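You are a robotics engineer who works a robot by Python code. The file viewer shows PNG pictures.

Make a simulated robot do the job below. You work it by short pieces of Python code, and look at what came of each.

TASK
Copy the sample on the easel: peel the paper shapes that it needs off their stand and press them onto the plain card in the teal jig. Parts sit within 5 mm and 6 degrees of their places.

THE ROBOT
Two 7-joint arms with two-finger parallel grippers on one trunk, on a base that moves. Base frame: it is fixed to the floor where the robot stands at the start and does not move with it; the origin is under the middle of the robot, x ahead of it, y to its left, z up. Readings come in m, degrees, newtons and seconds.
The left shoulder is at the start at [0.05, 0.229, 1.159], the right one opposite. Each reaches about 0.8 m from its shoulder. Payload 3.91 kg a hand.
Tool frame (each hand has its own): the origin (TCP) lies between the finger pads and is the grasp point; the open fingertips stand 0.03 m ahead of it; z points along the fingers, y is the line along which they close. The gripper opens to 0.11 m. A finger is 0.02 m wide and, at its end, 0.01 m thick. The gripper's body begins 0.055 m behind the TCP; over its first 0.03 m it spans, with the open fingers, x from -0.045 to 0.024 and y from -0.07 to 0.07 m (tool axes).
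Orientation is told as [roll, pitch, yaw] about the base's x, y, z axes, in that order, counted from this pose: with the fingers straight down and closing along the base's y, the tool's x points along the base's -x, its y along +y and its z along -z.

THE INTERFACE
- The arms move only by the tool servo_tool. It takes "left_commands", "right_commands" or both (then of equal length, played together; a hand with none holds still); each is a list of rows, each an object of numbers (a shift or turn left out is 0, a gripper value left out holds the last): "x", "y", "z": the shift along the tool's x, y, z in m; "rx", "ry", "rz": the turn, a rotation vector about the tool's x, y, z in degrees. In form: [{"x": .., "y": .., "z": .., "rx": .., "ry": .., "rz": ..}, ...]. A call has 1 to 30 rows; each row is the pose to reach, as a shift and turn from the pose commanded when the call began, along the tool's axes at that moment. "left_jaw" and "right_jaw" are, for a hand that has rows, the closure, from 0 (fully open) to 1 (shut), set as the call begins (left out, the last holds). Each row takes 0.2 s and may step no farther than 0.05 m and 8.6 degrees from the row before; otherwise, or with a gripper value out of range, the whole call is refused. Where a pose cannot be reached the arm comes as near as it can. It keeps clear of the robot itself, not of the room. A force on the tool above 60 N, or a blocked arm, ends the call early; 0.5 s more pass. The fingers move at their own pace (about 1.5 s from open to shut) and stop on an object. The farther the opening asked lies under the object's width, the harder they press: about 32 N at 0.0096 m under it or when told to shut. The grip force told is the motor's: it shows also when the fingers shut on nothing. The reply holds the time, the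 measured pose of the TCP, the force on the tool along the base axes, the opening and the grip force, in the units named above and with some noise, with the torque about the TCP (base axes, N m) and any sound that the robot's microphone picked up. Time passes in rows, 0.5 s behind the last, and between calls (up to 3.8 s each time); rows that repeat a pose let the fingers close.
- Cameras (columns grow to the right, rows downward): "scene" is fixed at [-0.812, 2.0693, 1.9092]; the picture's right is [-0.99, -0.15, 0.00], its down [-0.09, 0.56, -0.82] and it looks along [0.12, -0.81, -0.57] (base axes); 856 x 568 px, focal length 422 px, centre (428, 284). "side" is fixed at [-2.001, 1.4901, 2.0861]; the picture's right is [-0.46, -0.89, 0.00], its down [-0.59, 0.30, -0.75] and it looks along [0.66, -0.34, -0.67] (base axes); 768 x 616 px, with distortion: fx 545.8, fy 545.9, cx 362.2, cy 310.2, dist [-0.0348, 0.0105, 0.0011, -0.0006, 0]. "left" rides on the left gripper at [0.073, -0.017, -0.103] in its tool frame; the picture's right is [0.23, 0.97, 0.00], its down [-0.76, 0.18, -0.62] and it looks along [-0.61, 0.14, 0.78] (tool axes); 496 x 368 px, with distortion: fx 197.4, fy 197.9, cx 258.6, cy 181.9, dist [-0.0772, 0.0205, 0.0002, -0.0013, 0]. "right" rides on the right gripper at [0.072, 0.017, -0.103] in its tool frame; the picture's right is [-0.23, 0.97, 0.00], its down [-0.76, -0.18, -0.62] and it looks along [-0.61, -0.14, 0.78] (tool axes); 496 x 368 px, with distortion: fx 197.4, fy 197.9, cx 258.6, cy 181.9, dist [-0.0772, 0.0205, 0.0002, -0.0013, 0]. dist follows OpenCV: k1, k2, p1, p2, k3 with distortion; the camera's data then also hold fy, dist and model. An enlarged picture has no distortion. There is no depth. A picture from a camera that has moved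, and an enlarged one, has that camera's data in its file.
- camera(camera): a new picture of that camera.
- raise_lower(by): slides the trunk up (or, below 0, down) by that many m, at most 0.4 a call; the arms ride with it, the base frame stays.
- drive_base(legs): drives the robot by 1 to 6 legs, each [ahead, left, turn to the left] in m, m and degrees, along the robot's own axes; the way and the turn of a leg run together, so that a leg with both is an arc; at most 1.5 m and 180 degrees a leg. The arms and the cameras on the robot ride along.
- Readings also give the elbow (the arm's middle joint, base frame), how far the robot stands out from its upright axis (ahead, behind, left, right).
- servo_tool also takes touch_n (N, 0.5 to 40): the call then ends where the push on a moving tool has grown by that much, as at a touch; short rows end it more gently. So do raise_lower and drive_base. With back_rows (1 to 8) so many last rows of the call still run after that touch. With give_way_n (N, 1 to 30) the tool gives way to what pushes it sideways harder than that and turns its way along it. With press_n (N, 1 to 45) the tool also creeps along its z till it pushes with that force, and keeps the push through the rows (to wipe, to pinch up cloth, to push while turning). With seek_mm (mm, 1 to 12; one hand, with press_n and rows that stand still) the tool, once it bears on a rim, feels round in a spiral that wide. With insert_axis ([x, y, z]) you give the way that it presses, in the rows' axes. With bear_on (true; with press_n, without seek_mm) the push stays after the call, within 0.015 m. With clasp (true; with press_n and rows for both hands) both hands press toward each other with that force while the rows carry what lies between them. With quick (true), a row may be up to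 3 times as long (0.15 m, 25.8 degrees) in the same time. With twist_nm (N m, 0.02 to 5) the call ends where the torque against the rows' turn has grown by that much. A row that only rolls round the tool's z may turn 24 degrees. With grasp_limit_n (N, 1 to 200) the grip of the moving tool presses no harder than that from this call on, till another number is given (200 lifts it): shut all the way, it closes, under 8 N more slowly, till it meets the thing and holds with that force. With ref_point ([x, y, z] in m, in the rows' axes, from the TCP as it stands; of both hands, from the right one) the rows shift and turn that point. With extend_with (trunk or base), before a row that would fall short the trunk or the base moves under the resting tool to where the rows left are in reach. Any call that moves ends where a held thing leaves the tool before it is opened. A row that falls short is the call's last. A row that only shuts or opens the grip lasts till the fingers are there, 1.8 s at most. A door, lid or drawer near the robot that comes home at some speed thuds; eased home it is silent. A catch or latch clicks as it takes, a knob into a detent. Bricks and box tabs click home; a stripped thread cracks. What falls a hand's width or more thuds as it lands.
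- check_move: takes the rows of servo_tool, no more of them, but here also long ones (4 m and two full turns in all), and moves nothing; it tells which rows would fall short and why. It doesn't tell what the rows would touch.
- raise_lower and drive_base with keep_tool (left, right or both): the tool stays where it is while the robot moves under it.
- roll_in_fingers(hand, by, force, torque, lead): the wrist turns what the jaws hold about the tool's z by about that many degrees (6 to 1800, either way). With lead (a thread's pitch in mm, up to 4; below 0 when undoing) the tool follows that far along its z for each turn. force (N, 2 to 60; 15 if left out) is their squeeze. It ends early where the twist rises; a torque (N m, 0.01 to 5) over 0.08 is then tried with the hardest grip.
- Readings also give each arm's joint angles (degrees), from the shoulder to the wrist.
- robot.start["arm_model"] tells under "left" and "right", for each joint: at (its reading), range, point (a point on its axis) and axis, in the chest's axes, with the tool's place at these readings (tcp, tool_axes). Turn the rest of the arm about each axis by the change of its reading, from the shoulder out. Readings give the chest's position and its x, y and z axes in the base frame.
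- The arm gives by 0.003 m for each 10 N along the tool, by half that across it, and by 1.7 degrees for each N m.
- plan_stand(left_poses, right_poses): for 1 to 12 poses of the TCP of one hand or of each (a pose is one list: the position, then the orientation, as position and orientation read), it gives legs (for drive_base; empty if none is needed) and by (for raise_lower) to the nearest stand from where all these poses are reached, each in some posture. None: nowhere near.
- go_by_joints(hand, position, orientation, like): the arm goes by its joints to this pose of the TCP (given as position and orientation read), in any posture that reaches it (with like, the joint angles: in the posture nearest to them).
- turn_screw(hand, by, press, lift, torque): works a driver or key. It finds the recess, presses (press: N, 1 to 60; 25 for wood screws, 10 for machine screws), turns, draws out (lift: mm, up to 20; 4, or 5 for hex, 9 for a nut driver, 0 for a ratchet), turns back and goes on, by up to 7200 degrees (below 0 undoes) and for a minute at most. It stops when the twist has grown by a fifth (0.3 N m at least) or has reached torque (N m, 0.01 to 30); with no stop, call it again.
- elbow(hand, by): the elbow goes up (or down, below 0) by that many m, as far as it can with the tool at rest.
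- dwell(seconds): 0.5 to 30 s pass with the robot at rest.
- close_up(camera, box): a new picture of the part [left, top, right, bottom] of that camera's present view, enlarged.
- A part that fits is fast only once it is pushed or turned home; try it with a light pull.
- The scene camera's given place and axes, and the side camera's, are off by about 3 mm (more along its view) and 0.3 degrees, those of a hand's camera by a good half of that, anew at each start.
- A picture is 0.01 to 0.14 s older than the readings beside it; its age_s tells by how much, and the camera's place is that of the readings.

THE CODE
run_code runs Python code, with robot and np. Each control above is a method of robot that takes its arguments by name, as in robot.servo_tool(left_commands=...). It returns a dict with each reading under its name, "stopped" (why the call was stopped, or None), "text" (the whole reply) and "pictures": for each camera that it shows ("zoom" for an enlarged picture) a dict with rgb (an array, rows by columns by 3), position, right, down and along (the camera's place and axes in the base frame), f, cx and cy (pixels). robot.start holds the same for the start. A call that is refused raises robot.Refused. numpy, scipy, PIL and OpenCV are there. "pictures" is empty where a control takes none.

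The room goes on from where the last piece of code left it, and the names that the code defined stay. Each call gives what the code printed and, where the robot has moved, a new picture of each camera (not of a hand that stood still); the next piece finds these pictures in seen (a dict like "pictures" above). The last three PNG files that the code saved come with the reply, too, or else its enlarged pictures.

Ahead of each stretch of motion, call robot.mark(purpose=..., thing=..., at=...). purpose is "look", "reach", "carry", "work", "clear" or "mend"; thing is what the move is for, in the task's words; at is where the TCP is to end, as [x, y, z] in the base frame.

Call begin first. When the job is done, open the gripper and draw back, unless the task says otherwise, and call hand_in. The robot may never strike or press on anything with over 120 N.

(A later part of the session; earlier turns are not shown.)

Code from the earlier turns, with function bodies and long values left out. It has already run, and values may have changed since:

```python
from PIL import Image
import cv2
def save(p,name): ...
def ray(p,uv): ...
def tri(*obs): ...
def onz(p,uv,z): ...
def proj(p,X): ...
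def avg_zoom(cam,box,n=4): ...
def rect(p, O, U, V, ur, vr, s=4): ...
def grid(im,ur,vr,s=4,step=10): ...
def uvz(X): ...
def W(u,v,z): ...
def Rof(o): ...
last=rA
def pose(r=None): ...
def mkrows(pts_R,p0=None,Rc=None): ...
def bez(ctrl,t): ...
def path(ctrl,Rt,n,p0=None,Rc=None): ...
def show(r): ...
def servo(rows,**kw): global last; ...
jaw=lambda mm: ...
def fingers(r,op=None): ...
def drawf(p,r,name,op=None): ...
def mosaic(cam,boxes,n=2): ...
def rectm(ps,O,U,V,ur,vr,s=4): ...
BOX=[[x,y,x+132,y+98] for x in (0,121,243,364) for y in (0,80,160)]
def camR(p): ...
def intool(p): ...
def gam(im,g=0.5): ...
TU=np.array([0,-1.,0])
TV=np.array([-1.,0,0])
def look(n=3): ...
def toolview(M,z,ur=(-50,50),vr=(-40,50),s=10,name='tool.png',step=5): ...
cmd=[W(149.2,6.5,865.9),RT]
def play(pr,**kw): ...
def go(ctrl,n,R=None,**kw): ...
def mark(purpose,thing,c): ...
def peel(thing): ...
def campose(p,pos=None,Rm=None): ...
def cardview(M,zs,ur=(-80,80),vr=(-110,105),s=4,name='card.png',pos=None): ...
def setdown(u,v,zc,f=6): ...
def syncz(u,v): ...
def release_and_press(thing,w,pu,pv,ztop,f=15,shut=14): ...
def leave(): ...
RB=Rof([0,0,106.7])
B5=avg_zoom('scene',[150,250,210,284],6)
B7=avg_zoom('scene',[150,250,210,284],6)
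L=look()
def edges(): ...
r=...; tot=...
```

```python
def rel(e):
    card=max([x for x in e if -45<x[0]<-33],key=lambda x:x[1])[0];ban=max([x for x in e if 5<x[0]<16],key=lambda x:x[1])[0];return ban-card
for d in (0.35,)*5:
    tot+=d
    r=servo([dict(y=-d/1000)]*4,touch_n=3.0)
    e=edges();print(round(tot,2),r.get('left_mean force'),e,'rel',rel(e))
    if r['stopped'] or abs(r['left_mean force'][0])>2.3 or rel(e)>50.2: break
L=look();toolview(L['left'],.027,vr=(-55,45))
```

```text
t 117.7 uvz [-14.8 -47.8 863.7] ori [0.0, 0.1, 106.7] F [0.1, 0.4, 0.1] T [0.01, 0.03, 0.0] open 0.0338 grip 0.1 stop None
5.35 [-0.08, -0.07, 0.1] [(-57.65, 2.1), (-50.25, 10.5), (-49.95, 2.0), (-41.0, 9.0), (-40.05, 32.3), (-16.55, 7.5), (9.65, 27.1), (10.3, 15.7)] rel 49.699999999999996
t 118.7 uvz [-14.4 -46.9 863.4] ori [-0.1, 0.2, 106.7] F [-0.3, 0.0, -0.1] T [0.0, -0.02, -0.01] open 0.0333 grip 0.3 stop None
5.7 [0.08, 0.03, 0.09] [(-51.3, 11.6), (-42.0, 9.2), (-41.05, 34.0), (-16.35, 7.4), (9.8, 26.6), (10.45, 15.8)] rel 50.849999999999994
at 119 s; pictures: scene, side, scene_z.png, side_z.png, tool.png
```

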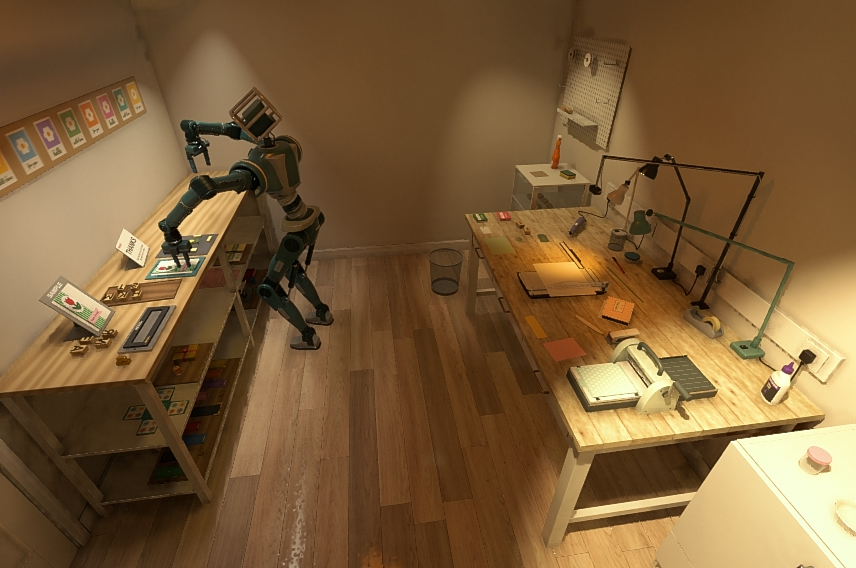

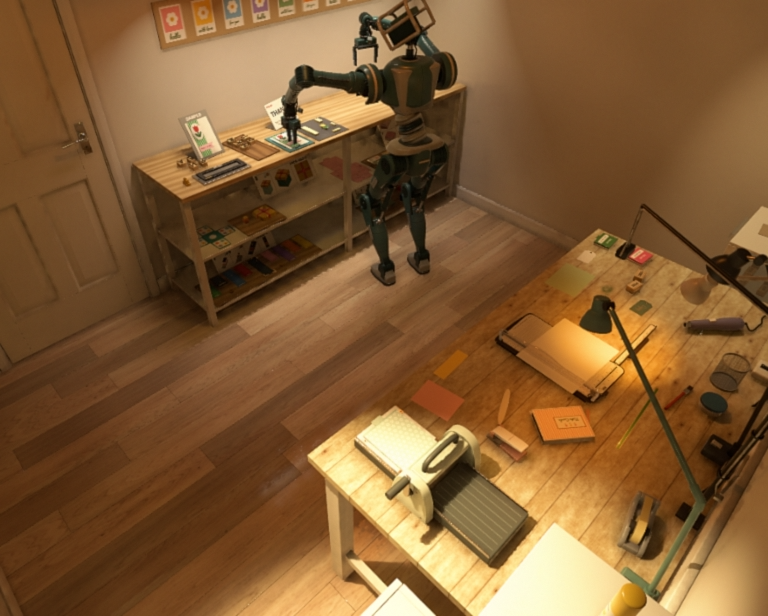

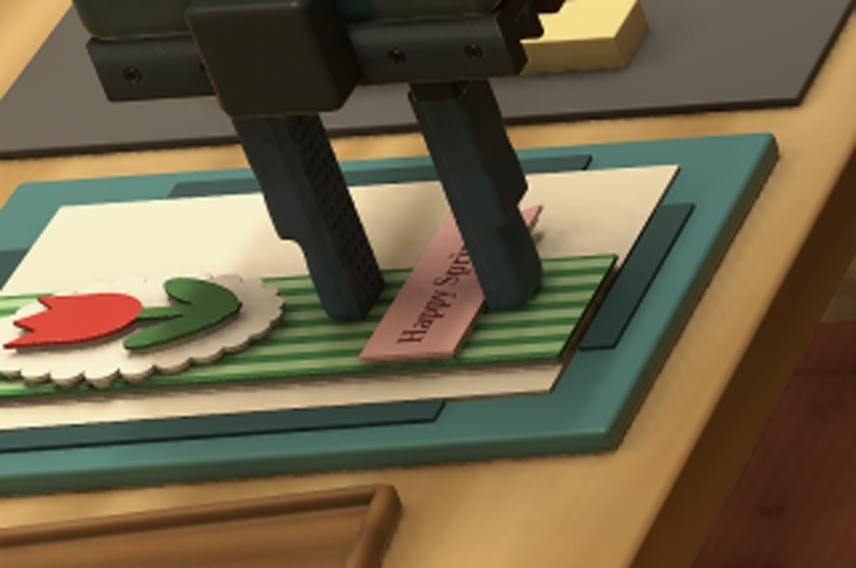

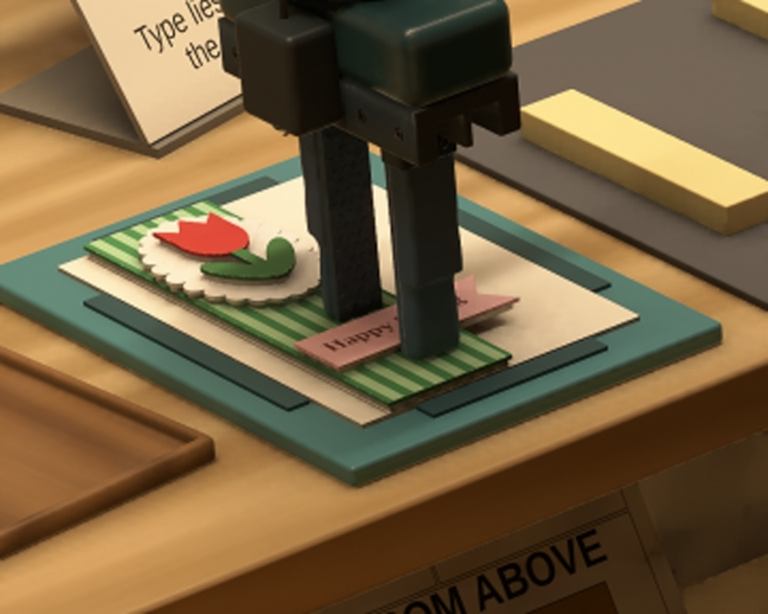

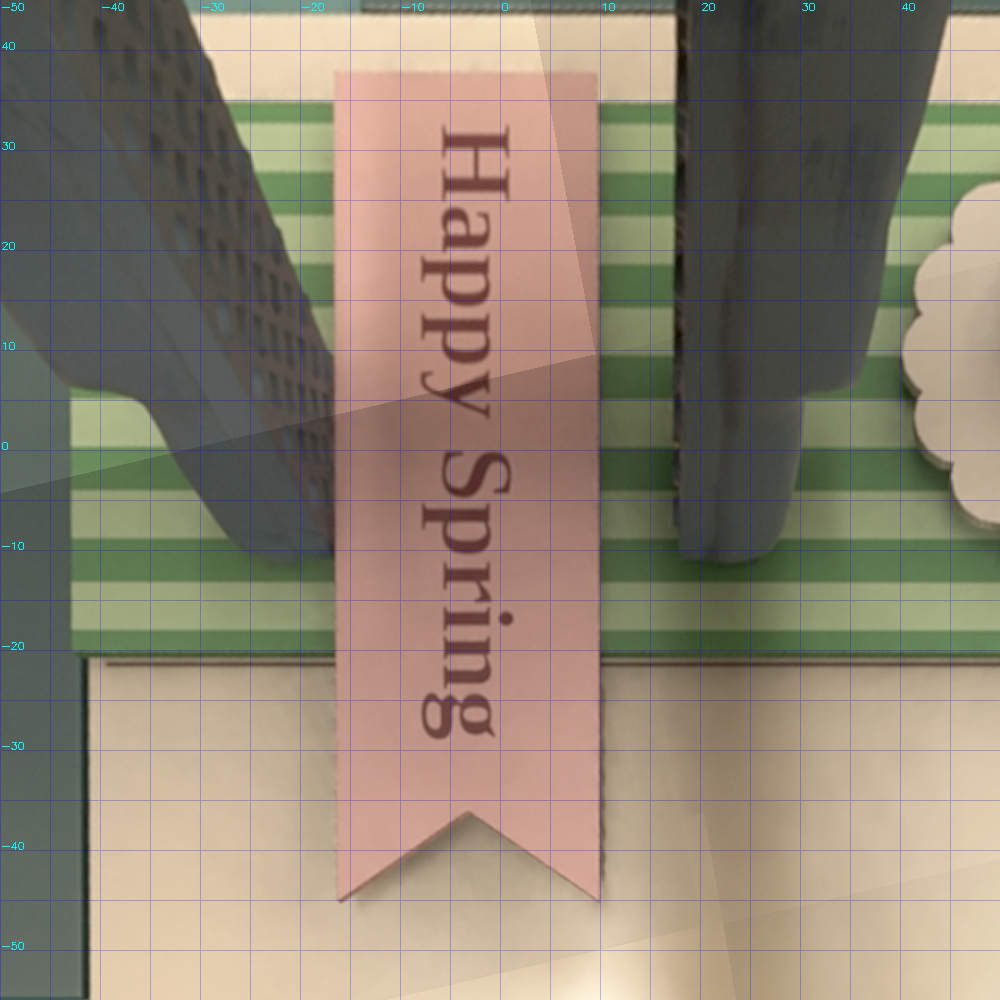

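```python
mark('mend','Happy Spring banner: push it back onto its place',(-14.4,-55.5,864))
r=servo([dict(y=y/1000) for y in (3,6,7.3,7.9,8.4,8.9)],touch_n=3.0)
e=edges();print(e,'rel',rel(e))
L=look();toolview(L['left'],.027,vr=(-55,45))
```

```text
t 120.1 uvz [-13.7 -55.5 865.3] ori [-0.1, 0.1, 106.7] F [0.3, 0.2, 0.1] T [0.01, -0.01, -0.02] open 0.0333 grip 0.0 stop None
Traceback (most recent call last):
  File "code42", line 3, in <module>
    e=edges();print(e,'rel',rel(e))
                            ~~~^^^
  File "code41", line 2, in rel
    card=max([x for x in e if -45<x[0]<-33],key=lambda x:x[1])[0];ban=max([x for x in e if 5<x[0]<16],key=lambda x:x[1])[0];return ban-card
                                                                      ~~~^^^^^^^^^^^^^^^^^^^^^^^^^^^^^^^^^^^^^^^^^^^^^^^
ValueError: max() iterable argument is empty
at 120 s; pictures: scene, left, side, 723_zoom.png, 724_zoom.png, 725_zoom.png
```

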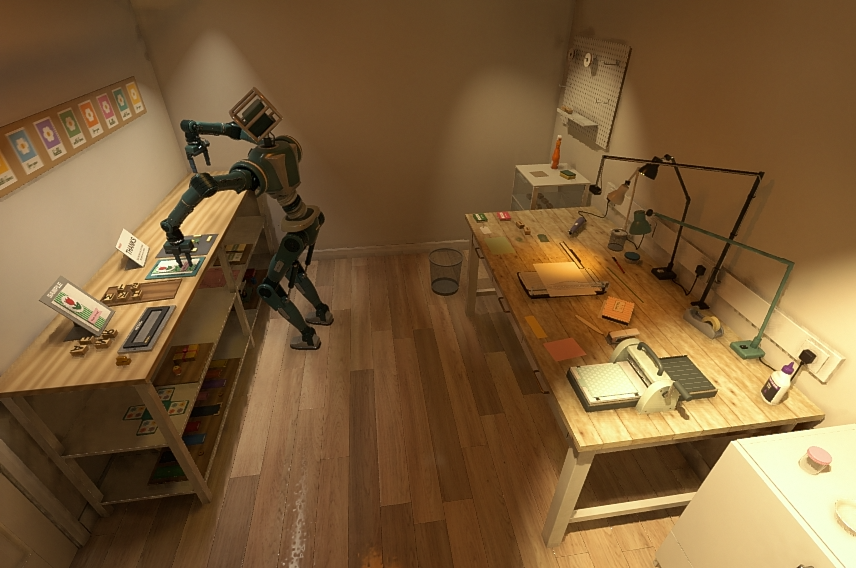

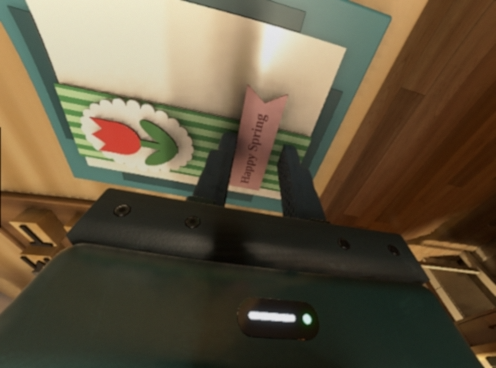

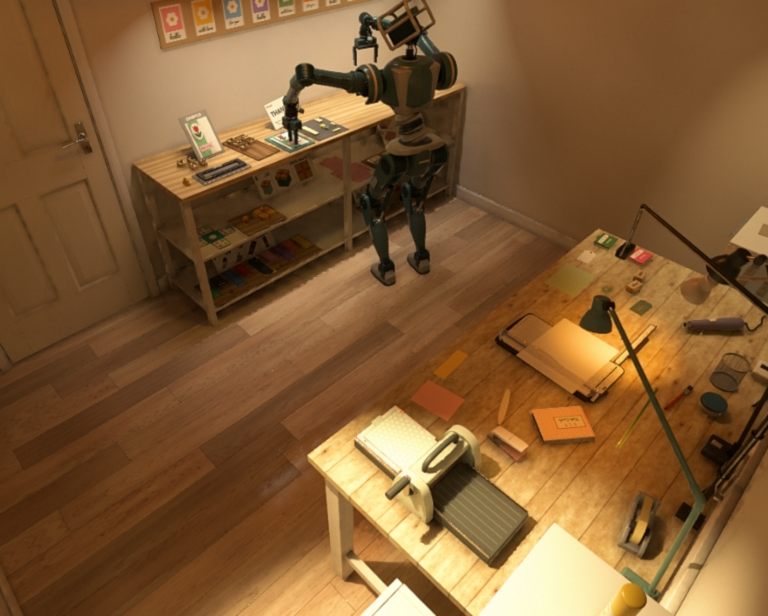

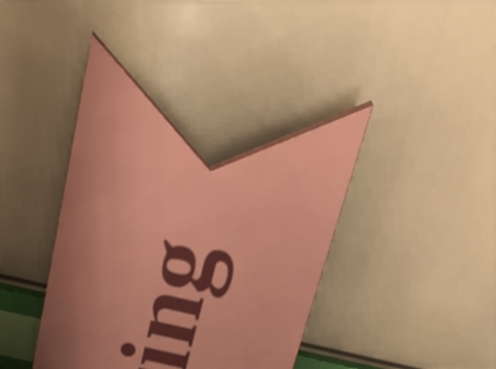

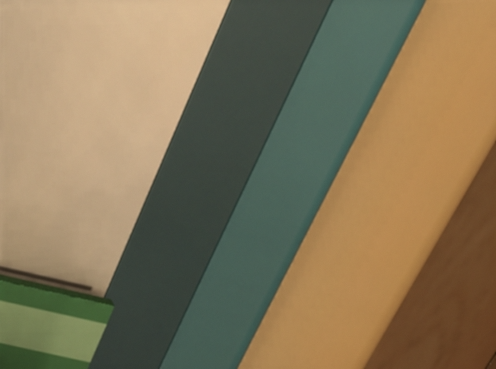

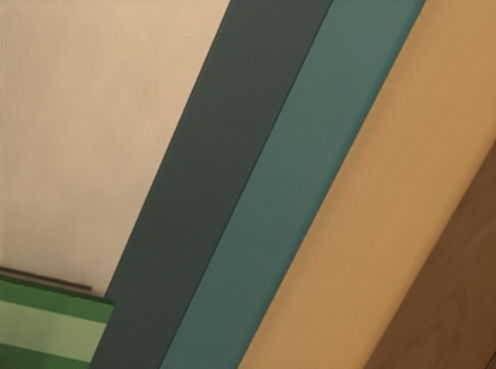

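```python
print(e)
L=look()
cardview(L['left'],[829.7,837.6],ur=(-85,85),vr=(-110,110),s=4,pos=np.array(last['left_position']))
save(avg_zoom('side',[180,90,360,200],3),'ov1.png');save(avg_zoom('scene',[30,200,240,380],3),'ov2.png')
```

```text
[(-50.75, 16.4), (-42.4, 9.7), (-42.1, 2.7), (-33.15, 28.8), (-8.75, 7.6), (17.2, 10.0)]
at 120 s; pictures: card.png, ov1.png, ov2.png
```

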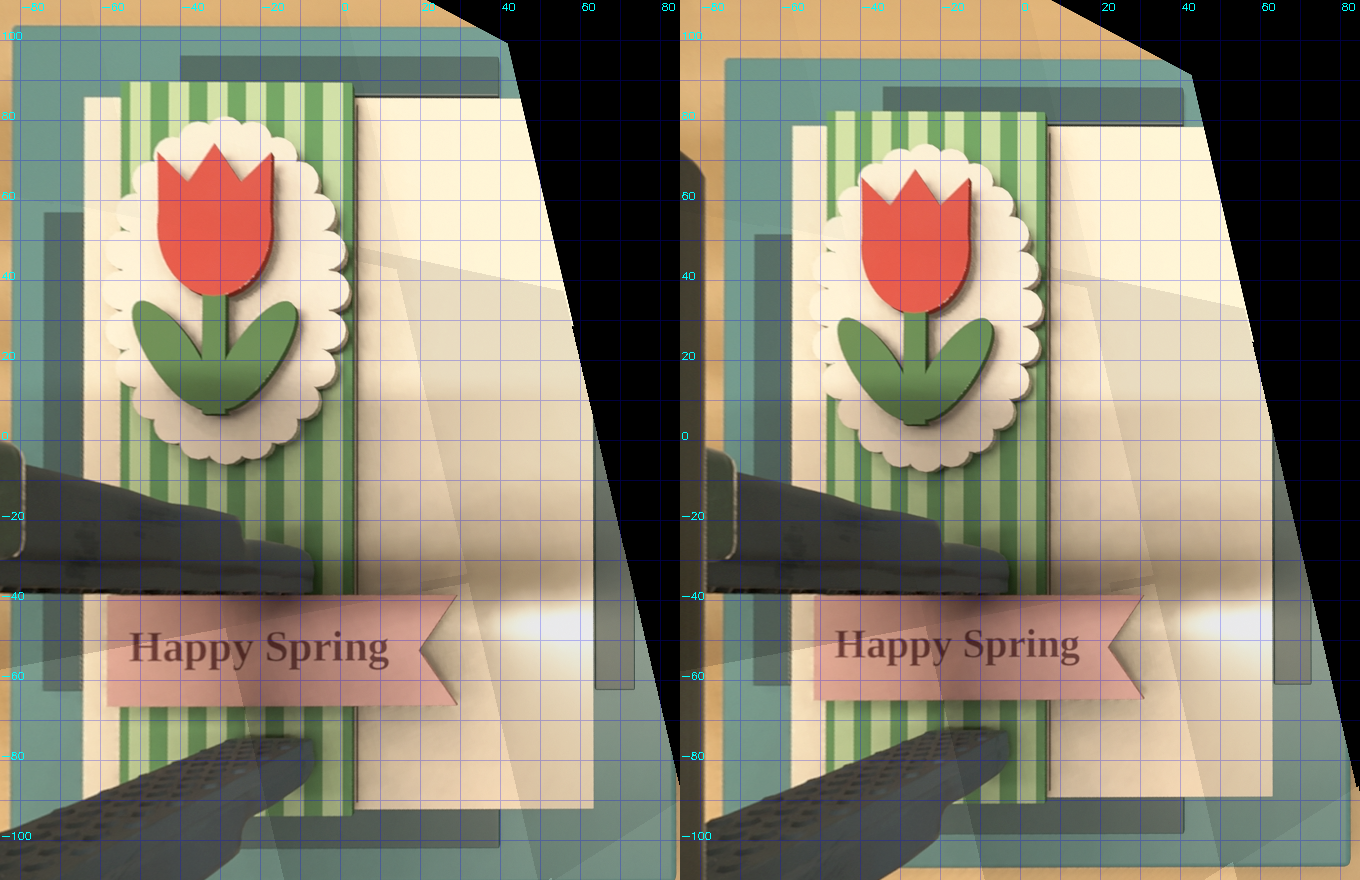

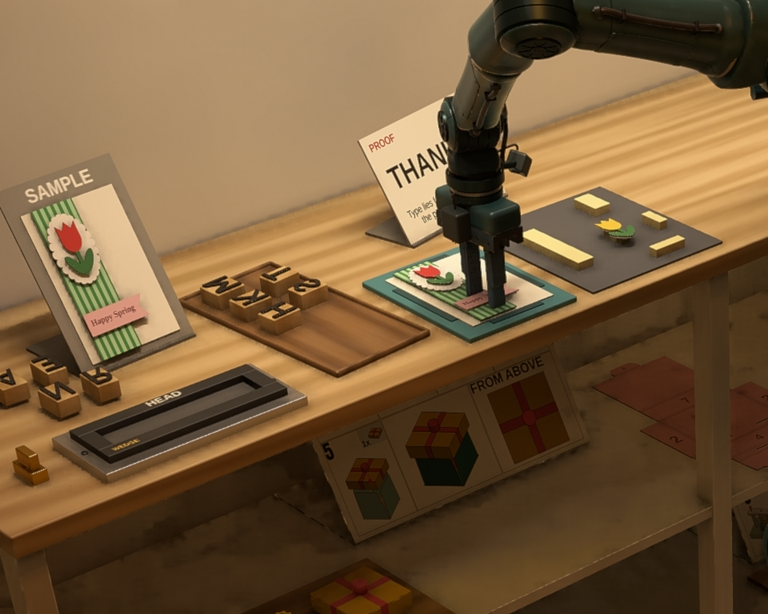

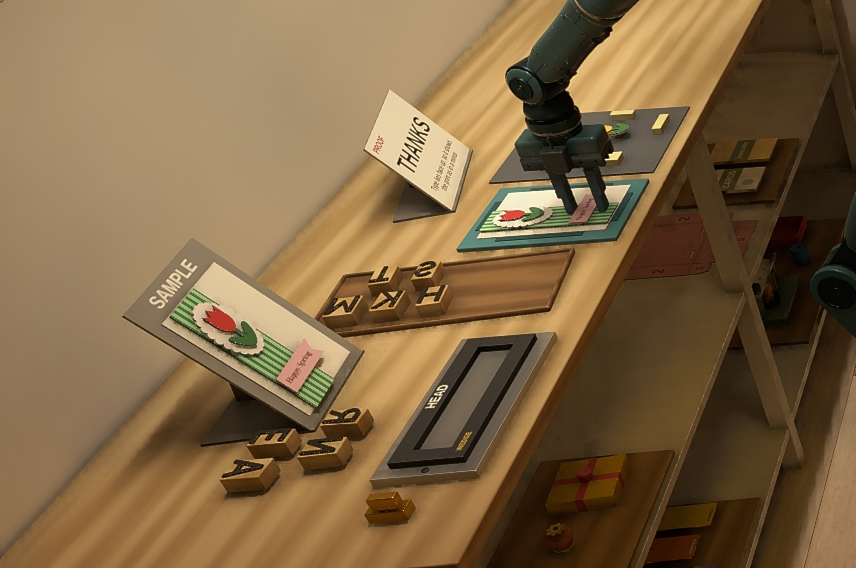

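```python
cmd[0]=W(-14.0,-55.6,864.4)
mark('work','Happy Spring banner: press it onto the card along its length',(-40,-51.8,868))
r=play([(W(-14.3,-54,866),RB),(W(-16,-53,870),RB),(W(-20,-52,873),RB)])
r=play([(W(u,-51.8,z),RB) for u,z in ((-27,873),(-34,873),(-39,872.5),(-40,871.5),(-40,870.5),(-40,869.5),(-40,868.7),(-40,868.5))],left_jaw=jaw(3))
for i,(ua,ub) in enumerate([(-40,-23),(-23,-6),(-6,None)]):
    r=servo([dict(z=0.0)]*10,press_n=18);print(r['left_mean force'])
    if ub is None: break
    cmd[0]=W(ua,-51.8,867.4-8.7)
    r=play([(W(u,-51.8,z),RB) for u,z in ((ua,865),(ua,871),((ua+ub)/2,873),(ub,871),(ub,868.3))])
mark('work','Happy Spring banner: check that it holds',(-14,-46,865))
cmd[0]=W(-6,-51.8,867.4-8.7)
r=play([(W(-6,-51.8,z),RB) for z in (865,871)])
cmd[0][2]=0.5*(cmd[0][2]+r['left_position'][2])
r=play([(W(u,-51.5,z),RB) for u,z in ((-9,871),(-13,871),(-14.5,871),(-14.5,870),(-14.5,867.5),(-14.5,865.4))],left_jaw=jaw(34))
print(edges())
L=look();toolview(L['left'],.027,vr=(-55,45))
```

```text
t 121.1 uvz [-20.8 -52.2 873.5] ori [0.0, 0.1, 106.7] F [0.1, 0.2, -0.2] T [0.0, 0.02, -0.02] open 0.0333 grip 0.1 stop None
t 123.0 uvz [-40.2 -51.6 868.7] ori [-0.1, 0.1, 106.7] F [0.5, -0.7, -0.2] T [0.0, 0.0, -0.01] open 0.0047 grip 0.0 stop None
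t 125.2 uvz [-40.4 -52.  867.1] ori [-0.3, 0.2, 106.7] F [-1.8, -0.8, 17.0] T [-0.1, 0.04, -0.03] open 0.0048 grip 0.1 stop None
[-2.29, -0.59, 16.22]
t 126.6 uvz [-22.6 -53.1 868.4] ori [0.0, 0.0, 106.7] F [0.8, -0.4, 0.5] T [0.01, 0.0, 0.0] open 0.0047 grip 0.1 stop None
t 128.8 uvz [-22.8 -52.8 867.3] ori [-0.3, 0.0, 106.7] F [-4.3, -0.1, 17.6] T [-0.06, 0.1, -0.01] open 0.0047 grip 0.0 stop None
[-2.94, -0.06, 16.02]
t 130.1 uvz [ -5.9 -53.3 869.3] ori [-0.1, 0.1, 106.7] F [-0.3, -0.1, 0.1] T [0.0, 0.01, -0.01] open 0.0047 grip 0.0 stop None
t 132.3 uvz [ -5.6 -51.7 867.8] ori [-0.4, -0.1, 106.7] F [-2.2, -0.2, 18.8] T [-0.04, 0.06, -0.01] open 0.0047 grip 0.1 stop None
[-2.18, -0.54, 16.01]
t 133.1 uvz [ -7.2 -52.5 870.6] ori [-0.2, 0.1, 106.8] F [-0.8, -0.3, 0.6] T [0.0, 0.0, 0.0] open 0.0047 grip 0.0 stop None
t 134.6 uvz [-14.3 -52.3 865.1] ori [-0.2, 0.1, 106.8] F [0.7, -0.1, -0.3] T [-0.02, 0.01, 0.0] open 0.0337 grip 0.2 stop None
[(-54.05, 15.1), (-53.15, 2.1), (-45.8, 9.6), (-45.5, 2.5), (-36.6, 9.5), (-35.8, 38.5), (-11.7, 6.7), (14.2, 16.7), (14.55, 7.3)]
at 135 s; pictures: scene, left, side, scene_z.png, side_z.png, tool.png
```

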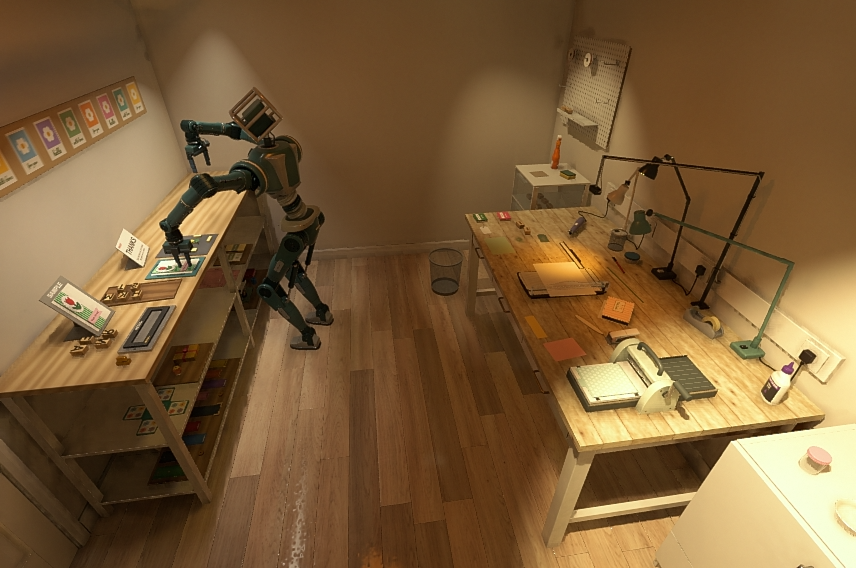

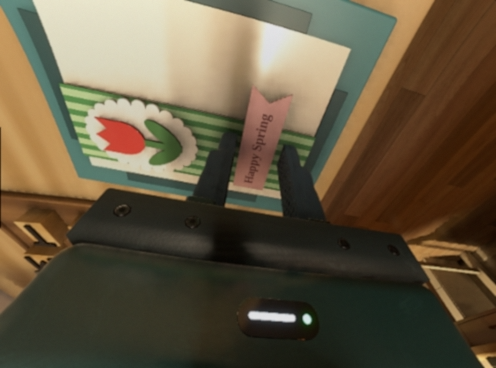

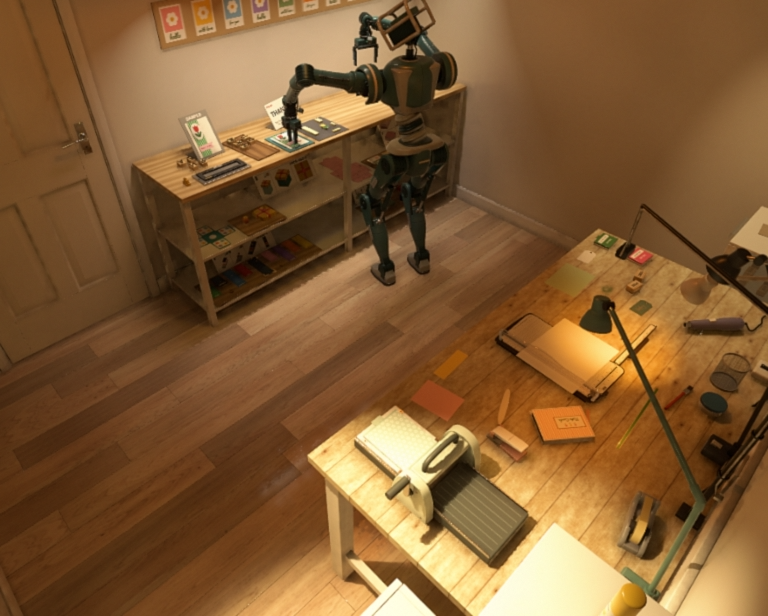

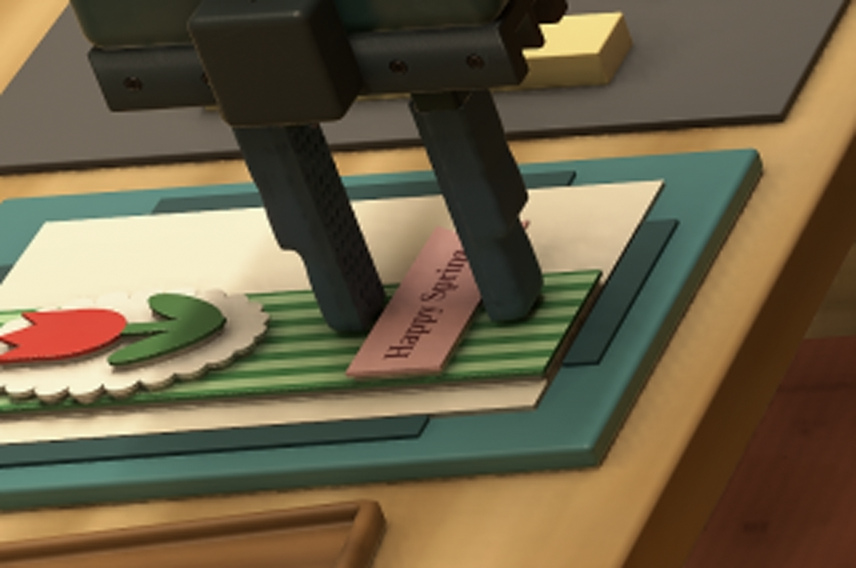

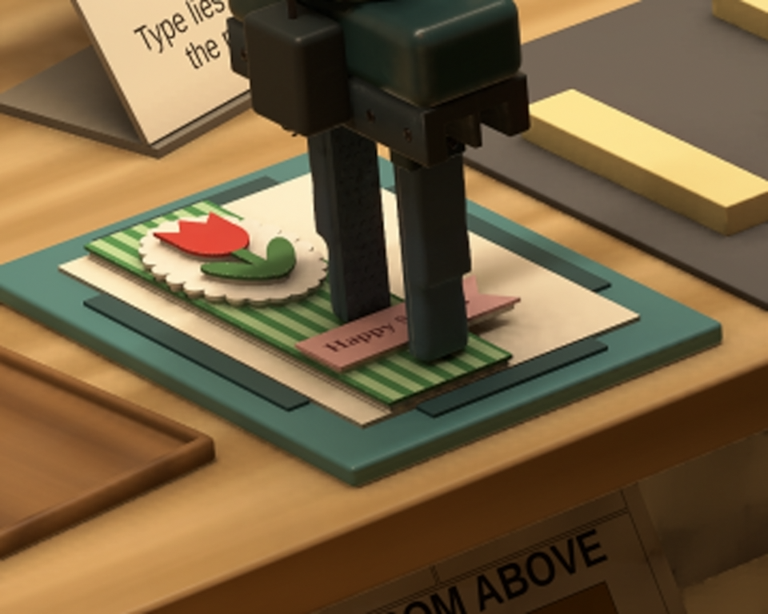

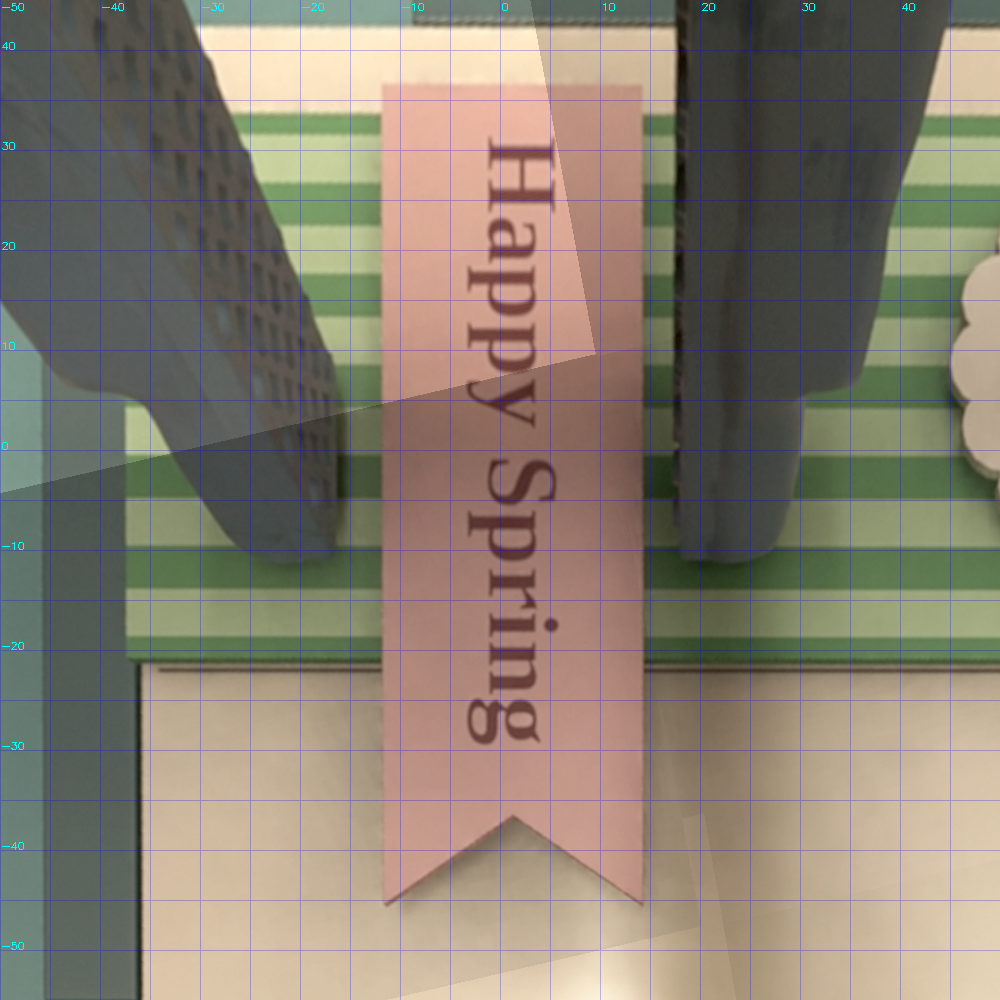

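```python
r=servo([dict(y=-y/1000) for y in (2.5,4.5,5.1,5.5,5.9,6.2,6.5,6.5,6.5,6.5,6.5)],touch_n=1.5)
e=edges();print(r.get('left_mean force'),e,'rel',rel(e))
L=look();toolview(L['left'],.027,vr=(-55,45))
```

```text
t 136.3 uvz [-14.5 -47.1 865.2] ori [-0.2, 0.1, 106.8] F [-0.8, -0.8, 0.3] T [-0.01, 0.02, 0.0] open 0.0337 grip 0.0 stop stopped in row 6 (left hand): the force on the tool changed by as much as was asked; the commanded pose now lies on the row's line, as far along as the tool got
None [(-57.6, 2.3), (-50.25, 11.7), (-41.1, 9.6), (-40.2, 35.8), (-15.6, 7.3), (10.25, 24.6), (10.8, 14.9)] rel 50.45
at 136 s; pictures: scene, left, side, scene_z.png, side_z.png, tool.png
```

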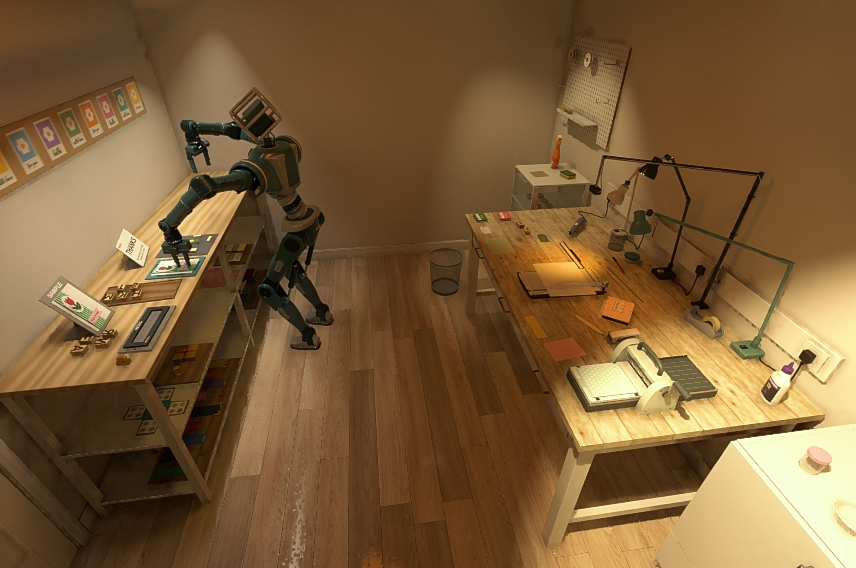

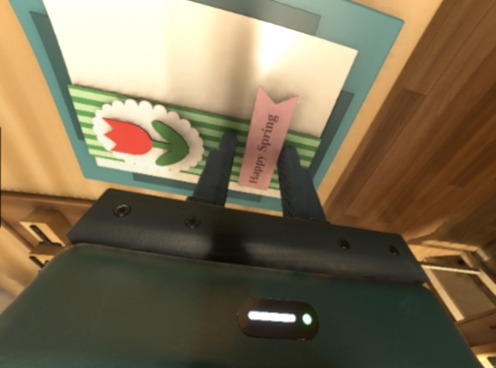

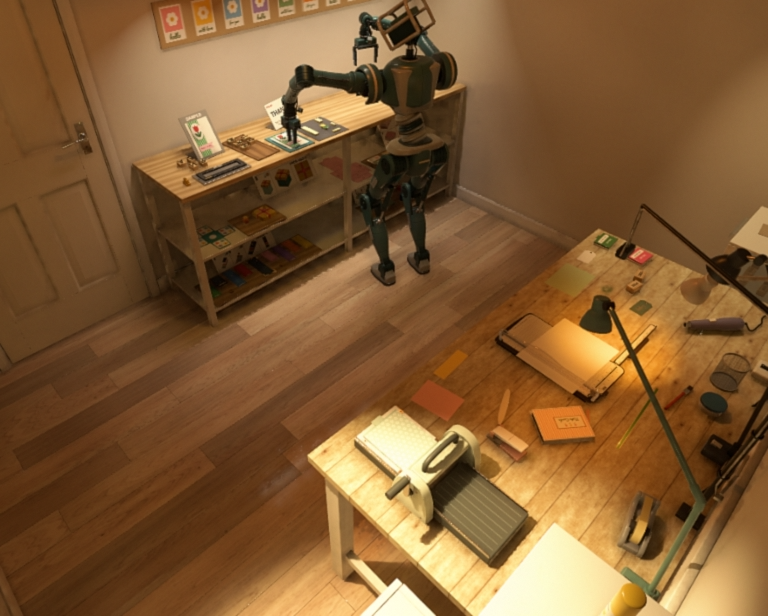

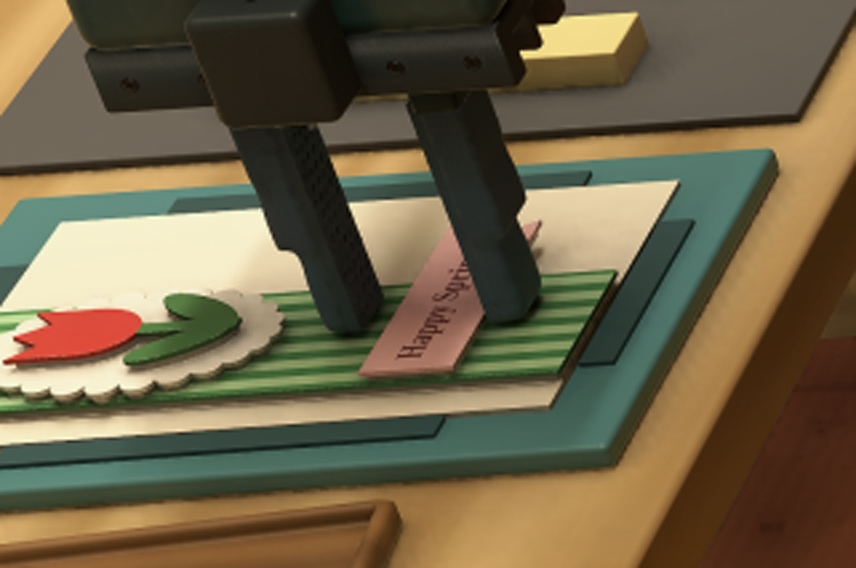

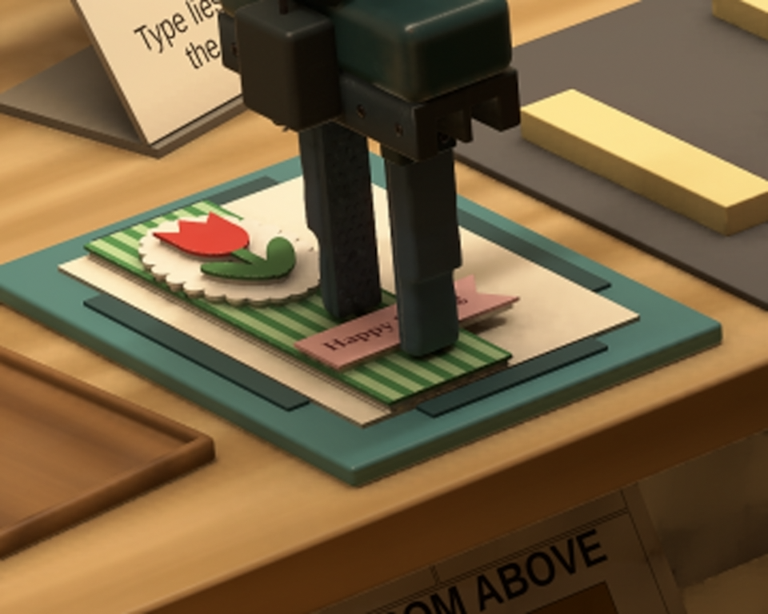

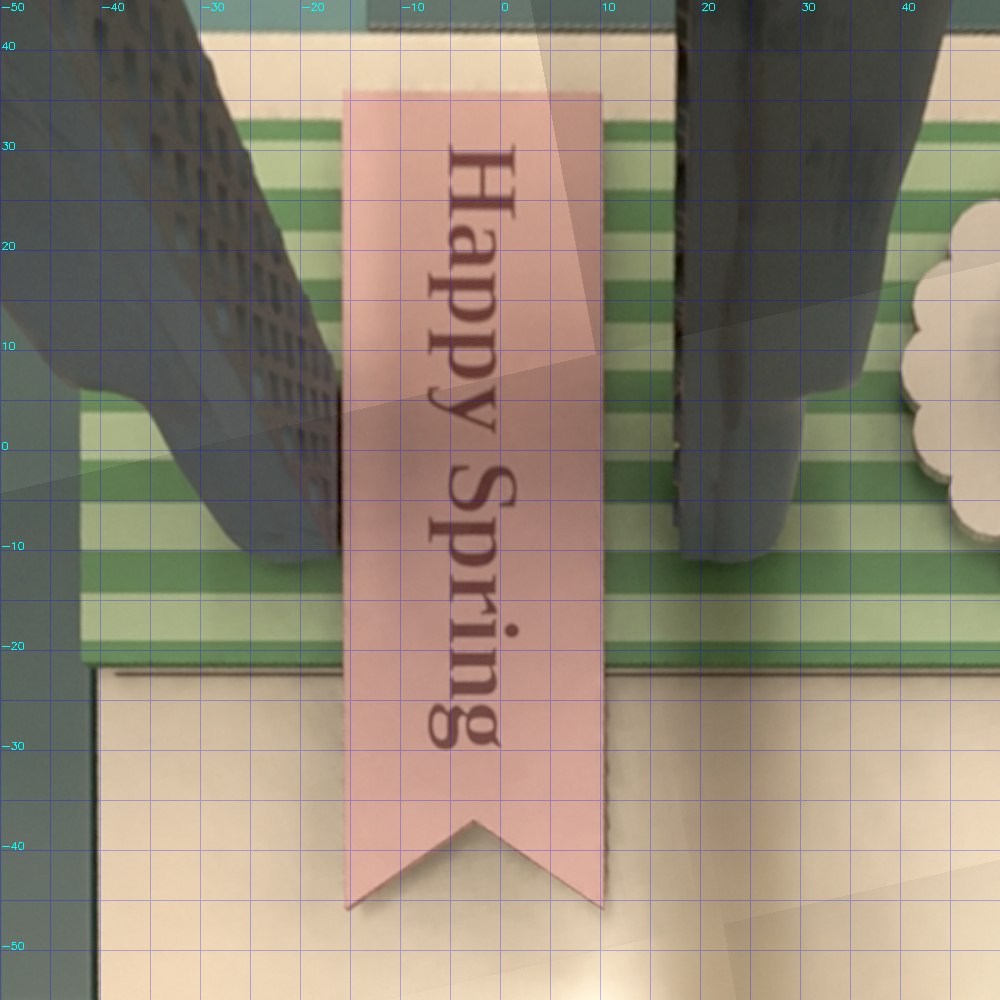

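```python
cmd[0]=W(-14.7,-47.3,865.1)
mark('work','Happy Spring banner: press it onto the card',(-14,-50,868))
r=play([(W(-14.6,-48.8,866),RB),(W(-14.4,-49.8,870),RB),(W(-14.2,-50,873),RB)])
r=play([(W(-14,-50,z),RB) for z in (873,873,872.5,871.5,870.5,869.5,868.7,868.5)],left_jaw=jaw(3))
r=servo([dict(z=0.0)]*11,press_n=15);print(r['left_mean force'])
B8=avg_zoom('scene',[150,250,210,284],4)
mark('clear','finished card in the teal jig',(-14,-110,1000))
cmd[0]=W(-14,-50,860.2)
r=play([(W(-14,-50,z),RB) for z in (868,880)])
r=go([(-14,-52,940),(-14,-110,1000)],8,left_jaw=0.0)
MF=mosaic('left',BOX,2)
cardview(MF,[829.7,833.6,837.5,841.4],ur=(-75,75),vr=(-105,100),s=3,pos=np.array(r['left_position']))
Fs=avg_zoom('scene',[130,222,232,288],6);Fd=avg_zoom('side',[170,95,355,190],4)
save(Fs,'fs.png');save(Fd,'fd.png')
```

```text
t 137.1 uvz [-15.1 -50.  872.4] ori [-0.2, 0.1, 106.8] F [0.5, -0.8, 0.8] T [0.0, 0.0, -0.01] open 0.0337 grip 0.1 stop None
t 140.1 uvz [-15.4 -49.2 869.1] ori [-0.2, 0.1, 106.8] F [0.0, -0.4, -0.5] T [0.01, 0.02, 0.0] open 0.0027 grip 0.0 stop None
t 142.5 uvz [-13.7 -49.4 867.6] ori [-0.2, 0.0, 106.7] F [-3.3, -2.0, 15.7] T [-0.05, 0.13, 0.01] open 0.0027 grip 0.0 stop None
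[-2.92, -0.48, 14.06]
t 143.3 uvz [-13.7 -50.6 880.9] ori [-0.1, 0.1, 106.7] F [0.4, 0.2, -0.4] T [0.0, -0.02, 0.0] open 0.0027 grip 0.1 stop None
t 145.3 uvz [ -13.4 -109.8 1002.7] ori [0.2, -0.2, 106.7] F [-0.4, 1.2, -0.7] T [-0.03, -0.01, 0.02] open 0.1096 grip 0.1 stop None
at 145 s; pictures: scene, left, side, card.png, fs.png, fd.png
```

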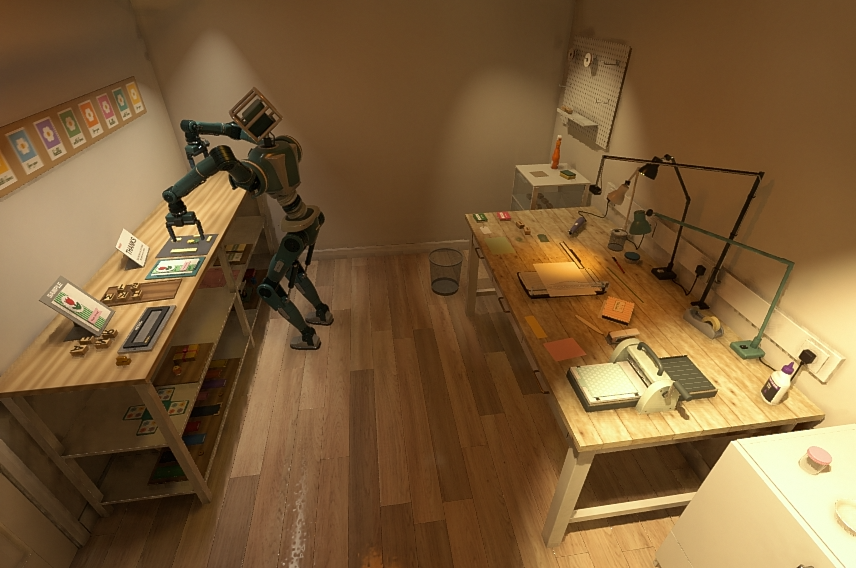

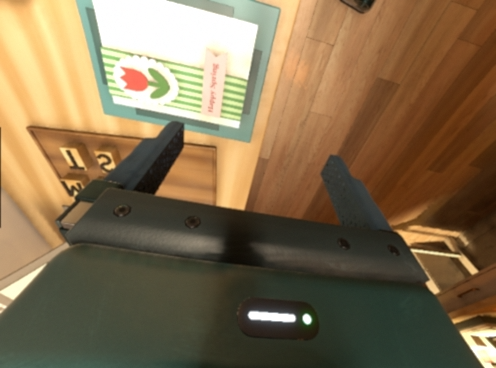

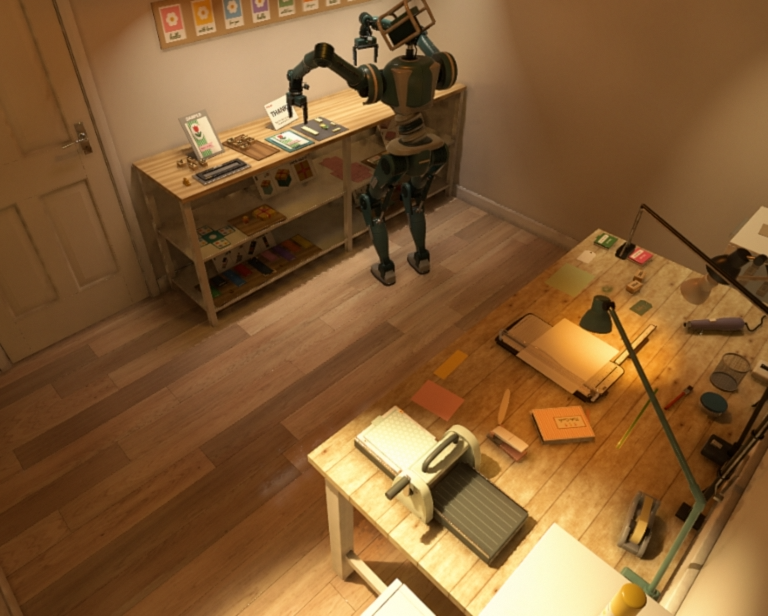

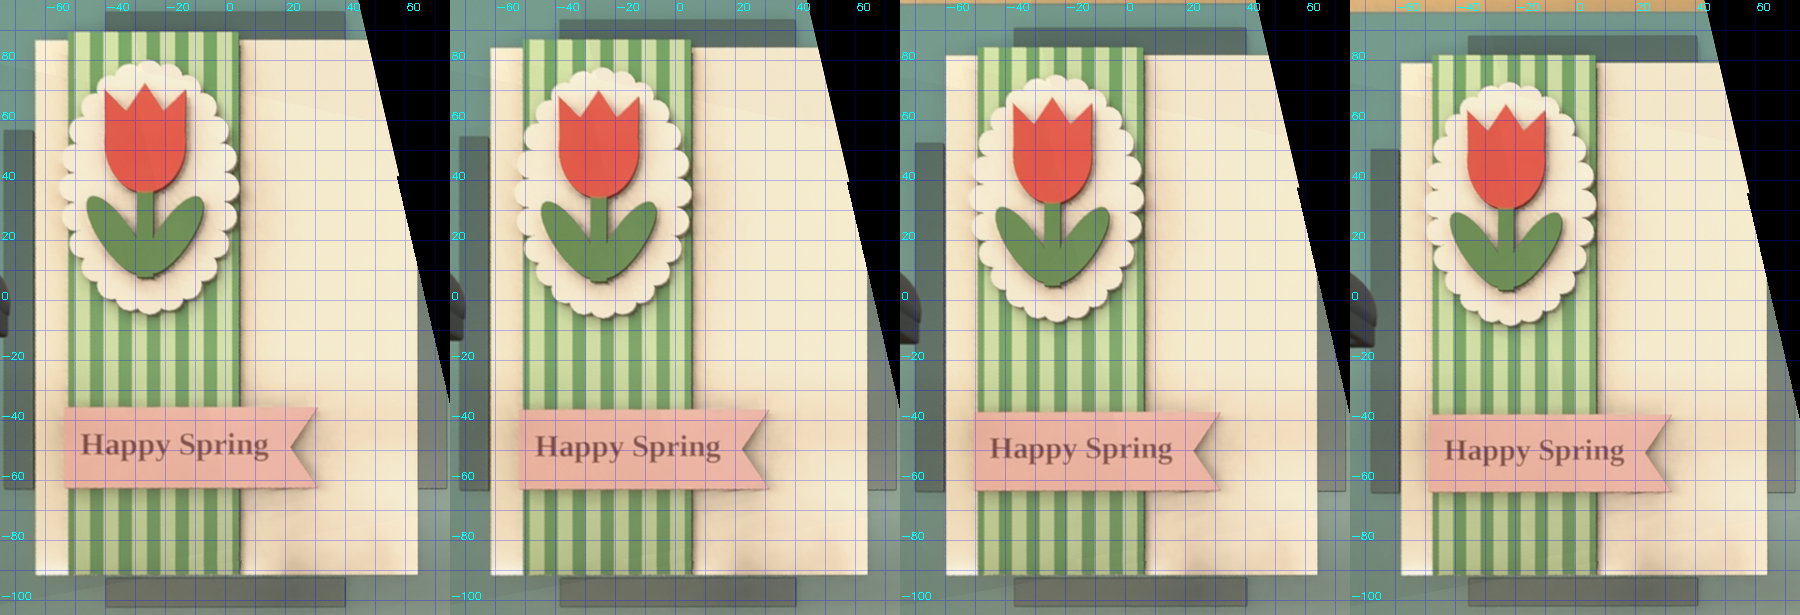

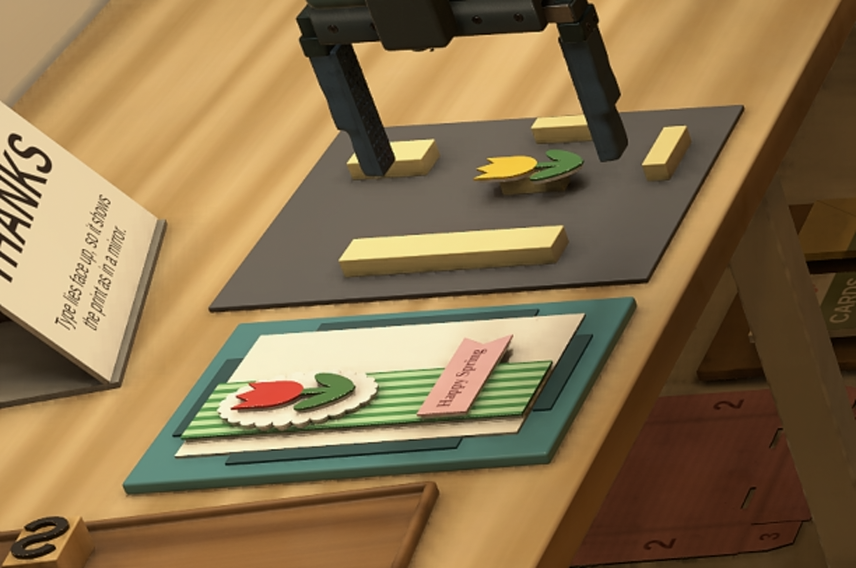

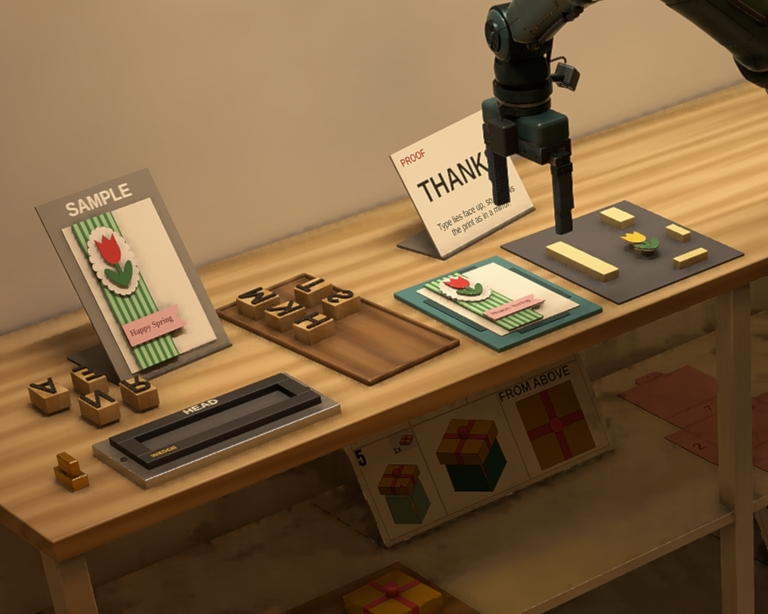

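Request:
hand_in()

```text
Handed in.
```

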